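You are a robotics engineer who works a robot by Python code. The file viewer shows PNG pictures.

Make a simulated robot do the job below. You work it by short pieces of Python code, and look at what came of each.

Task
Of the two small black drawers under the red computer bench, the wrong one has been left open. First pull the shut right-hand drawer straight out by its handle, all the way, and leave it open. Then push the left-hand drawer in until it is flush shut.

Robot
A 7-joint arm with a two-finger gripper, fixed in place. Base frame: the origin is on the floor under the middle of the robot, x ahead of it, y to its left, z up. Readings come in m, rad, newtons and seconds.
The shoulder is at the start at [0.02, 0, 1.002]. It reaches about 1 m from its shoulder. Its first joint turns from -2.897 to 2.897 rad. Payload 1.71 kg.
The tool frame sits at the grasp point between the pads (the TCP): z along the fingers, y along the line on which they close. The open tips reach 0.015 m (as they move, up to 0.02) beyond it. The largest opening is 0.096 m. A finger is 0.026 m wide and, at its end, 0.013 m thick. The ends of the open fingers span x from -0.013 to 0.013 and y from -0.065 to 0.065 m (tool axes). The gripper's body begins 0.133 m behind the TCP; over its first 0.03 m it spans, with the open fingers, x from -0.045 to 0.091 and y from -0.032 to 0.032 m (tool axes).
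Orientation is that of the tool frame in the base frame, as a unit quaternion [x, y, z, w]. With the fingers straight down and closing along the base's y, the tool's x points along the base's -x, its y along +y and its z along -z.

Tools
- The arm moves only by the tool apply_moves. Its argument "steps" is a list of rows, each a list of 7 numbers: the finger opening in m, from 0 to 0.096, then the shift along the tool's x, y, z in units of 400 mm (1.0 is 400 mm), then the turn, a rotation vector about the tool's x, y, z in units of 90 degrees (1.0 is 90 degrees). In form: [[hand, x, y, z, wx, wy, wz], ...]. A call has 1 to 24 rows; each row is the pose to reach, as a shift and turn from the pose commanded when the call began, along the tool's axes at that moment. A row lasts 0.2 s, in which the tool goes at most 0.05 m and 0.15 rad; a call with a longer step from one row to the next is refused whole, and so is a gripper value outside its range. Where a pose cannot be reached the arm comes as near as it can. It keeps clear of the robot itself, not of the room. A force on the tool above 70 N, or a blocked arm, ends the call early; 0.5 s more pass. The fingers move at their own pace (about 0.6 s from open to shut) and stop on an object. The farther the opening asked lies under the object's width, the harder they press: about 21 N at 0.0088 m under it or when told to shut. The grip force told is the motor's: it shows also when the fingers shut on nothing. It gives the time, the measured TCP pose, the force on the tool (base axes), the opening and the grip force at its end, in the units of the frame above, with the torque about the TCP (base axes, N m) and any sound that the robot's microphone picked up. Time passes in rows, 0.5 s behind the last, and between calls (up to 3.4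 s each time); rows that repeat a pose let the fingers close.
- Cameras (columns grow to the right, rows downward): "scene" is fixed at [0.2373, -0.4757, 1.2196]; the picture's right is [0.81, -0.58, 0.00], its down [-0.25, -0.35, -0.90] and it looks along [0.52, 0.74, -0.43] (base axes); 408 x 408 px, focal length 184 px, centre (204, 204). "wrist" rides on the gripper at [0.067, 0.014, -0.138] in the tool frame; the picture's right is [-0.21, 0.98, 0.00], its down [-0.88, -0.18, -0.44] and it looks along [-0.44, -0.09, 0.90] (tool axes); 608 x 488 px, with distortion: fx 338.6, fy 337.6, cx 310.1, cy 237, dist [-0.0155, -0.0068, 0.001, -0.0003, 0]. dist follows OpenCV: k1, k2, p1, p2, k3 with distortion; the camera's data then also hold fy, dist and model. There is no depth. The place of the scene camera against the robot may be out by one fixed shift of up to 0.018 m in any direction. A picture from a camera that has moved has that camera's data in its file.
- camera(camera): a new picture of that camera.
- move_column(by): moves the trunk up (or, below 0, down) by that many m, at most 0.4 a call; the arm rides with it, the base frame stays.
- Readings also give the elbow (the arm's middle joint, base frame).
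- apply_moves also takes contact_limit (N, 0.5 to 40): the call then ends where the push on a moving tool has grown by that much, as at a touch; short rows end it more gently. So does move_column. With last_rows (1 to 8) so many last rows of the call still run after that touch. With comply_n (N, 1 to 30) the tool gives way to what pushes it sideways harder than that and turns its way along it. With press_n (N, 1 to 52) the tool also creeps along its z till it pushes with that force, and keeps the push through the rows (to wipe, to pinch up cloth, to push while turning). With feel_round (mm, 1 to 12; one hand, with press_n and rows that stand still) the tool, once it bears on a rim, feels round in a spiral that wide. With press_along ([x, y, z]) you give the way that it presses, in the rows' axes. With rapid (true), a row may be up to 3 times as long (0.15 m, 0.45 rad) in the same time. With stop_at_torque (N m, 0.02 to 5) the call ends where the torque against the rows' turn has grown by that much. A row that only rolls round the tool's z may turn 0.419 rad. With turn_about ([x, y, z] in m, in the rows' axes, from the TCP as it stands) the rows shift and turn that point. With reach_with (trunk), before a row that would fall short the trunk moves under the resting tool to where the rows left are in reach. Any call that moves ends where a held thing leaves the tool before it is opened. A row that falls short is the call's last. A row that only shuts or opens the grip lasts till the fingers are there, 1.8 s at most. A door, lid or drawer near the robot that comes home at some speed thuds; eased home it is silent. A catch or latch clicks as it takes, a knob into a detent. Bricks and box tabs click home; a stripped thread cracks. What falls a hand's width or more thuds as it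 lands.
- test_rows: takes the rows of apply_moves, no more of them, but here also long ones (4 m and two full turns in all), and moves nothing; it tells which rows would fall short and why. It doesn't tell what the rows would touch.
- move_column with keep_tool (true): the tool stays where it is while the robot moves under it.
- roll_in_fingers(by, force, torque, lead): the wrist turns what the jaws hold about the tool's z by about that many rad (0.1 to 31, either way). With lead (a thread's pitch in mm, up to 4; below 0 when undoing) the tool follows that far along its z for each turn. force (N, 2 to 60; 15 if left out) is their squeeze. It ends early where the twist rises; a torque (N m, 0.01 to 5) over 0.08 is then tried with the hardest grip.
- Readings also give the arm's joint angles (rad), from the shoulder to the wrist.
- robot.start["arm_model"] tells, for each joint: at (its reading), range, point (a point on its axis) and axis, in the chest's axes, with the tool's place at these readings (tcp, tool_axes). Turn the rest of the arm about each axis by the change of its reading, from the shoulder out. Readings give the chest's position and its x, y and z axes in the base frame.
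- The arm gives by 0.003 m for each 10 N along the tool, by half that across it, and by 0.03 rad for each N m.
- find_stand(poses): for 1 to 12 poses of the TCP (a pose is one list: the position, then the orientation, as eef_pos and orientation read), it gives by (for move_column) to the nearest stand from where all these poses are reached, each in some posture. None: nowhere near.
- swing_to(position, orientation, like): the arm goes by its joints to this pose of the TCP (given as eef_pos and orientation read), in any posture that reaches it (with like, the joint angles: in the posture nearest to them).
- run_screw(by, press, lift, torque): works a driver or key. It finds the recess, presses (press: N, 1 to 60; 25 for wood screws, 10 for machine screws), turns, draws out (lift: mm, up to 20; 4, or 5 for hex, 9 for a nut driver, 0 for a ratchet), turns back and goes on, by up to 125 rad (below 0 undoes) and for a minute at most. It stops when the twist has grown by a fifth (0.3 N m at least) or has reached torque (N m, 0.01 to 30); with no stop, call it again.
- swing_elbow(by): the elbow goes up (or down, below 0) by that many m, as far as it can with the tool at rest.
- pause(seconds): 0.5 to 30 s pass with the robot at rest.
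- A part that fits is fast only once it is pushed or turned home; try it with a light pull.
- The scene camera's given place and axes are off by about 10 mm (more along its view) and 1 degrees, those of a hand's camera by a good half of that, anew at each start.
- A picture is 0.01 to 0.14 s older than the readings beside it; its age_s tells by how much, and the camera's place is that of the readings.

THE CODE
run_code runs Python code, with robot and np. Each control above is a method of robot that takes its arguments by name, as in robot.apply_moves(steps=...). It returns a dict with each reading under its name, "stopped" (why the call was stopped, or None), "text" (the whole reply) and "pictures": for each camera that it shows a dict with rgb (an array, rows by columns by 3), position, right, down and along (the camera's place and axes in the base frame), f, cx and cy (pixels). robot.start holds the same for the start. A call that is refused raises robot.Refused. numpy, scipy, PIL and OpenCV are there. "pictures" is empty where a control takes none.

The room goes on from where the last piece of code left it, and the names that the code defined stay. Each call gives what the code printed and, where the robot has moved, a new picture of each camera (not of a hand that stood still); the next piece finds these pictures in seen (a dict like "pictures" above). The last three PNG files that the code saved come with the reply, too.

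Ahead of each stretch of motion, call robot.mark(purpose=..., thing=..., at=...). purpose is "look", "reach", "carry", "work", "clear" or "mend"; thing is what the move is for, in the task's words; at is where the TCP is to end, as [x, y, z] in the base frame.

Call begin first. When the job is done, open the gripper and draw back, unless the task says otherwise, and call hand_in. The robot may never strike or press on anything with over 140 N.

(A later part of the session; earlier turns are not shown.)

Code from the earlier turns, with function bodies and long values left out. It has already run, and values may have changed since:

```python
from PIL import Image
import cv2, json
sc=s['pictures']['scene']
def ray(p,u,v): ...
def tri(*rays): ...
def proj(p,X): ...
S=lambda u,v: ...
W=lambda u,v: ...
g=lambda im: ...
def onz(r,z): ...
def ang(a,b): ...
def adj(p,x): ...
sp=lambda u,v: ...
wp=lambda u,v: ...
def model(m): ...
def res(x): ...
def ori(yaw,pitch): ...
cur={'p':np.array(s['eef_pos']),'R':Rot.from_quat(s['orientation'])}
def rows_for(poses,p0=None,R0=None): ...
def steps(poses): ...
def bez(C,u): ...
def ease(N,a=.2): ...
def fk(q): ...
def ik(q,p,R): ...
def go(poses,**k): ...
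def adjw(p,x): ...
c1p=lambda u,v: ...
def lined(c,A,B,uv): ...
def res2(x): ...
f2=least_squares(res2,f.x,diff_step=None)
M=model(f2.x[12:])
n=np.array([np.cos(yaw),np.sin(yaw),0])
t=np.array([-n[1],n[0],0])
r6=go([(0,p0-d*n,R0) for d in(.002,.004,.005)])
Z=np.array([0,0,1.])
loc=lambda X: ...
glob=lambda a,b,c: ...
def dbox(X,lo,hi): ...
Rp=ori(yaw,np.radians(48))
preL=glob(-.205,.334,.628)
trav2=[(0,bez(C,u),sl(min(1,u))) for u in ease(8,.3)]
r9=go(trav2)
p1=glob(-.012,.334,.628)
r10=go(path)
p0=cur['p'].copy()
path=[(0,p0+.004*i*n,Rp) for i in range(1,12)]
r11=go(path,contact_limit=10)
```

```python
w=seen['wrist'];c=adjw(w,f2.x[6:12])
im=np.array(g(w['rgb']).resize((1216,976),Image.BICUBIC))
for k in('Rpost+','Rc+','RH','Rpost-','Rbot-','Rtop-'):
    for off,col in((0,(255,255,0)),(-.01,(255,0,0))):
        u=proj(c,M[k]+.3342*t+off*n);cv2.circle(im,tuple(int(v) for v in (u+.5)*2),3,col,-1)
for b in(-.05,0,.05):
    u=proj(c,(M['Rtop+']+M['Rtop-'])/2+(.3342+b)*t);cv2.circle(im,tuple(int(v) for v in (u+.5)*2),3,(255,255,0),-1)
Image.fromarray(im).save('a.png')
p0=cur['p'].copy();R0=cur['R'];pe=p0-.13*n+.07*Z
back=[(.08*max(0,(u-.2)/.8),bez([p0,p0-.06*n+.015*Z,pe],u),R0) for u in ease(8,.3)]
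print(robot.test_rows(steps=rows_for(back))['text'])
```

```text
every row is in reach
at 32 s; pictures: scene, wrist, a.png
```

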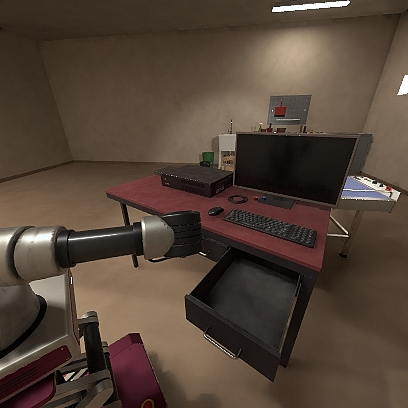

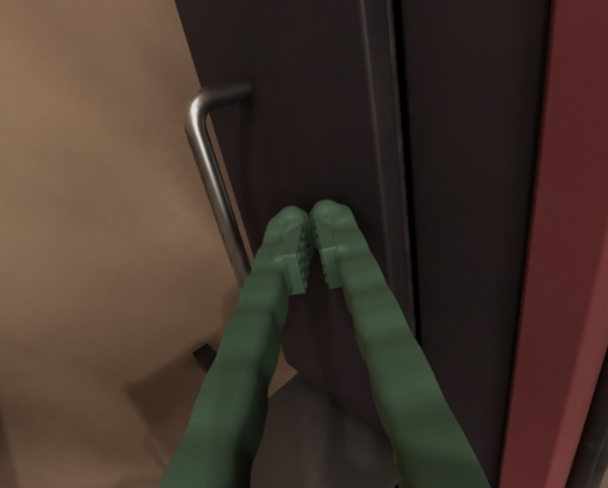

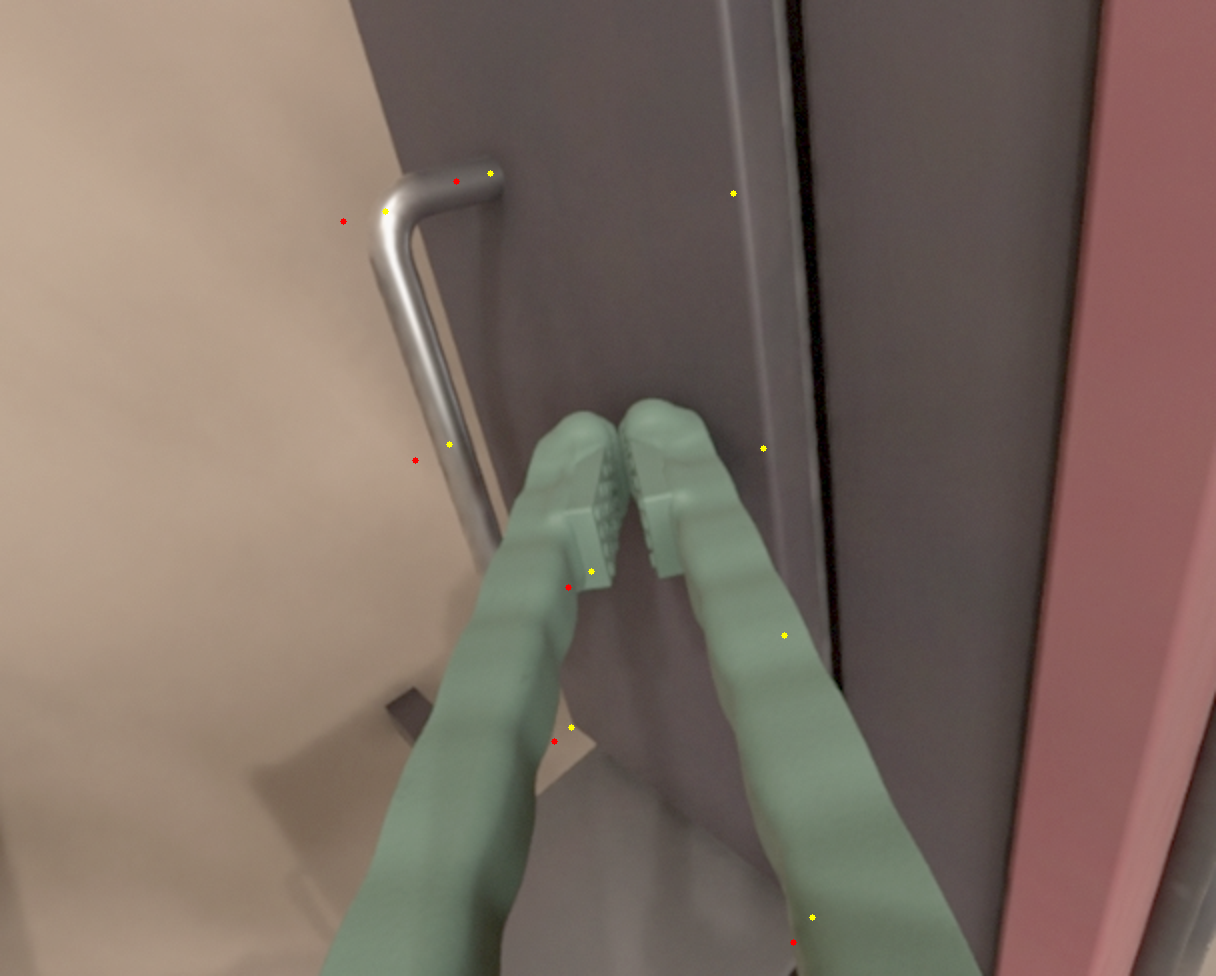

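```python
back=[(.096*max(0,(u-.2)/.8)*.9999,bez([p0,p0-.06*n+.015*Z,pe],u),R0) for u in ease(8,.3)]
robot.mark(purpose='clear',thing='left-hand drawer',at=list(map(float,pe)))
r12=go(back)
```

```text
t: 34.3
eef_pos: [0.5709, 0.1689, 0.6968]
orientation: [0.541, 0.76, 0.291, 0.212]
wrist_force: [0.0, -0.7, 0.3]
moment: [-0.02, -0.04, 0.02]
finger_gap: 0.096
grasp_force: 0.1
joint angles: [0.592, 1.452, 1.147, 2.211, 0.576, -1.101, 0.094]
elbow: [0.3736, -0.1964, 1.0322]
joints allow a turn about the tool's z of: [3.491, -6.283]
trunk travel left (down, up): [-0.082, 0.304]
chest position: [0.0166, -0.0, 1.0026]
chest axes: [[0.9999, 0.0, -0.0165], [0.0, 1.0, -0.0001], [0.0165, 0.0001, 0.9999]]
at 34 s; pictures: scene, wrist
```

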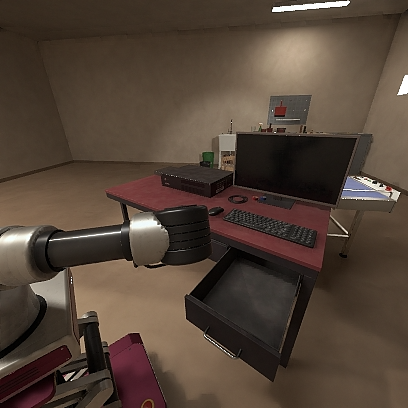

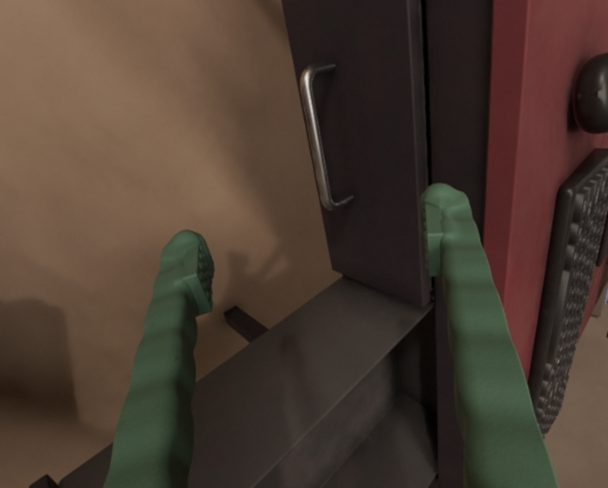

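```python
w=seen['wrist'];c=adjw(w,f2.x[6:12])
im=np.array(g(w['rgb']).resize((1216,976),Image.BICUBIC))
for k in('Rpost+','Rc+','RH','Rpost-','Rbot-','Rtop-'):
    for off,col in((0,(255,255,0)),(-.01,(255,0,0))):
        u=proj(c,M[k]+.3342*t+off*n);cv2.circle(im,tuple(int(v) for v in (u+.5)*2),3,col,-1)
u=proj(c,M['Rbot+']-.329*n);cv2.circle(im,tuple(int(v) for v in (u+.5)*2),3,(0,255,255),-1)
Image.fromarray(im).save('a.png')
g(np.hstack([r6['pictures']['scene']['rgb'][120:400,140:380] if r6['pictures'] else sc['rgb'][120:400,140:380],seen['scene']['rgb'][120:400,140:380]])).resize((1440,840),Image.BICUBIC).save('b.png')
```

```text
at 34 s; pictures: a.png, b.png
```

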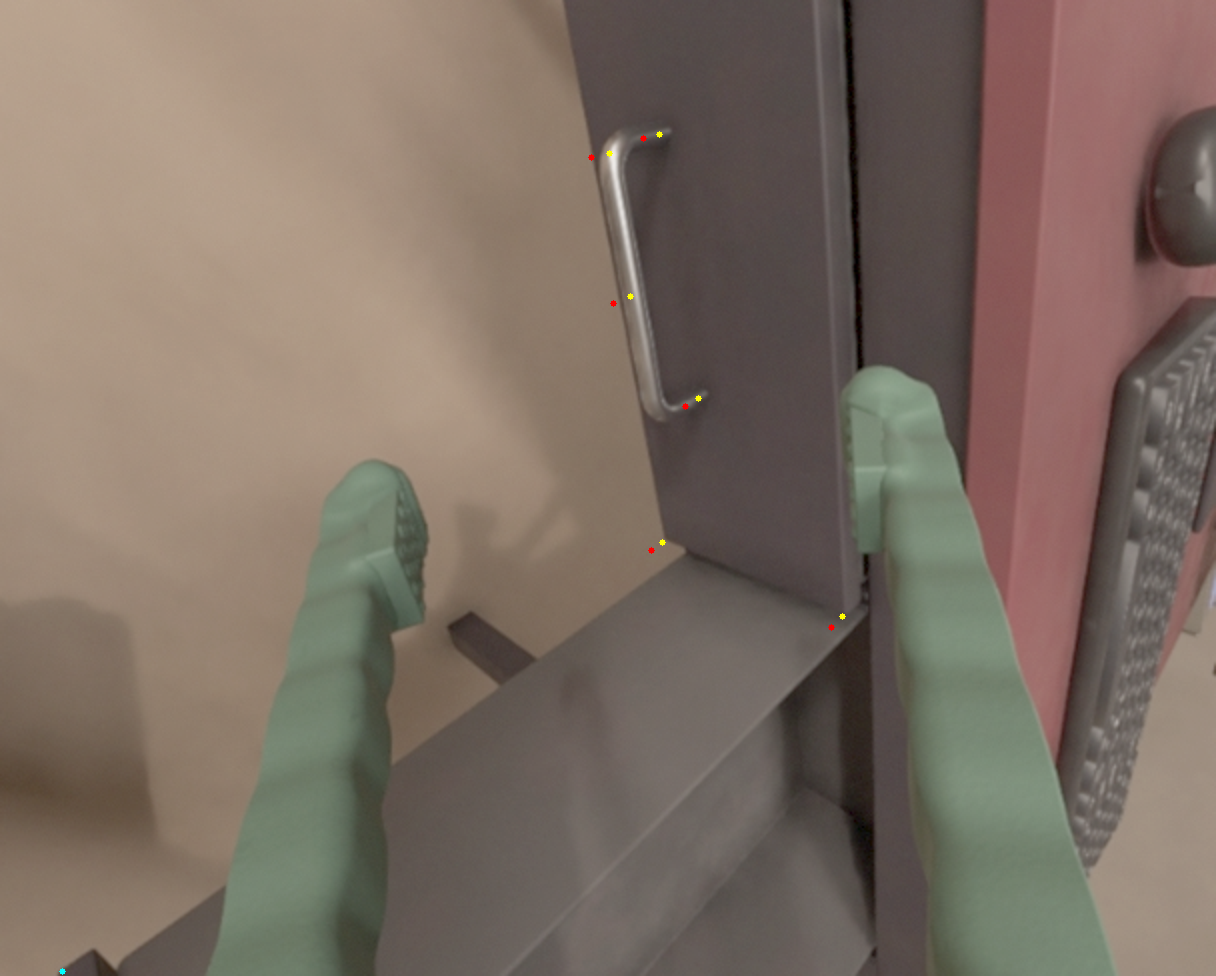

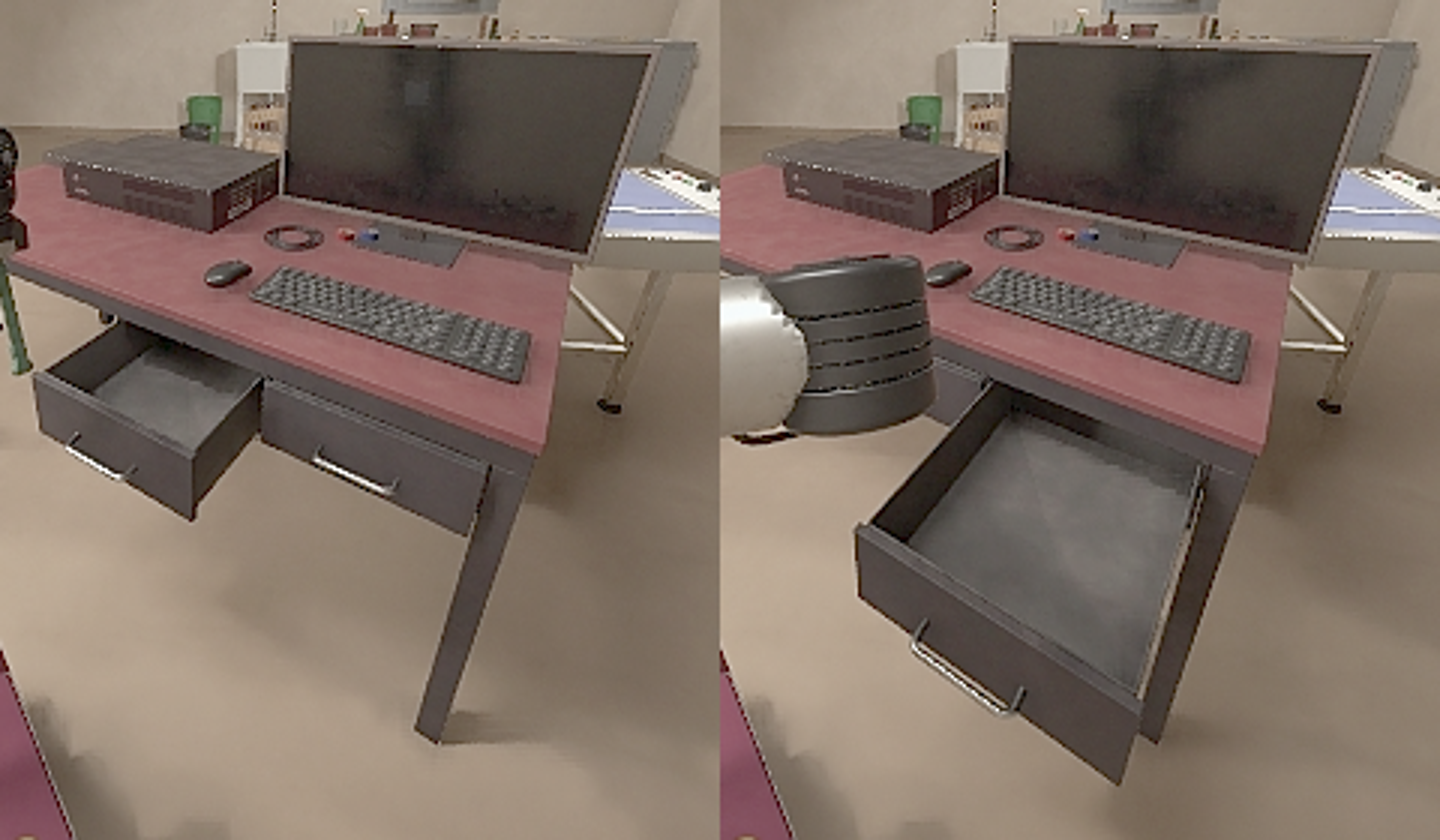

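Request:
hand_in()

```text
Handed in.
```

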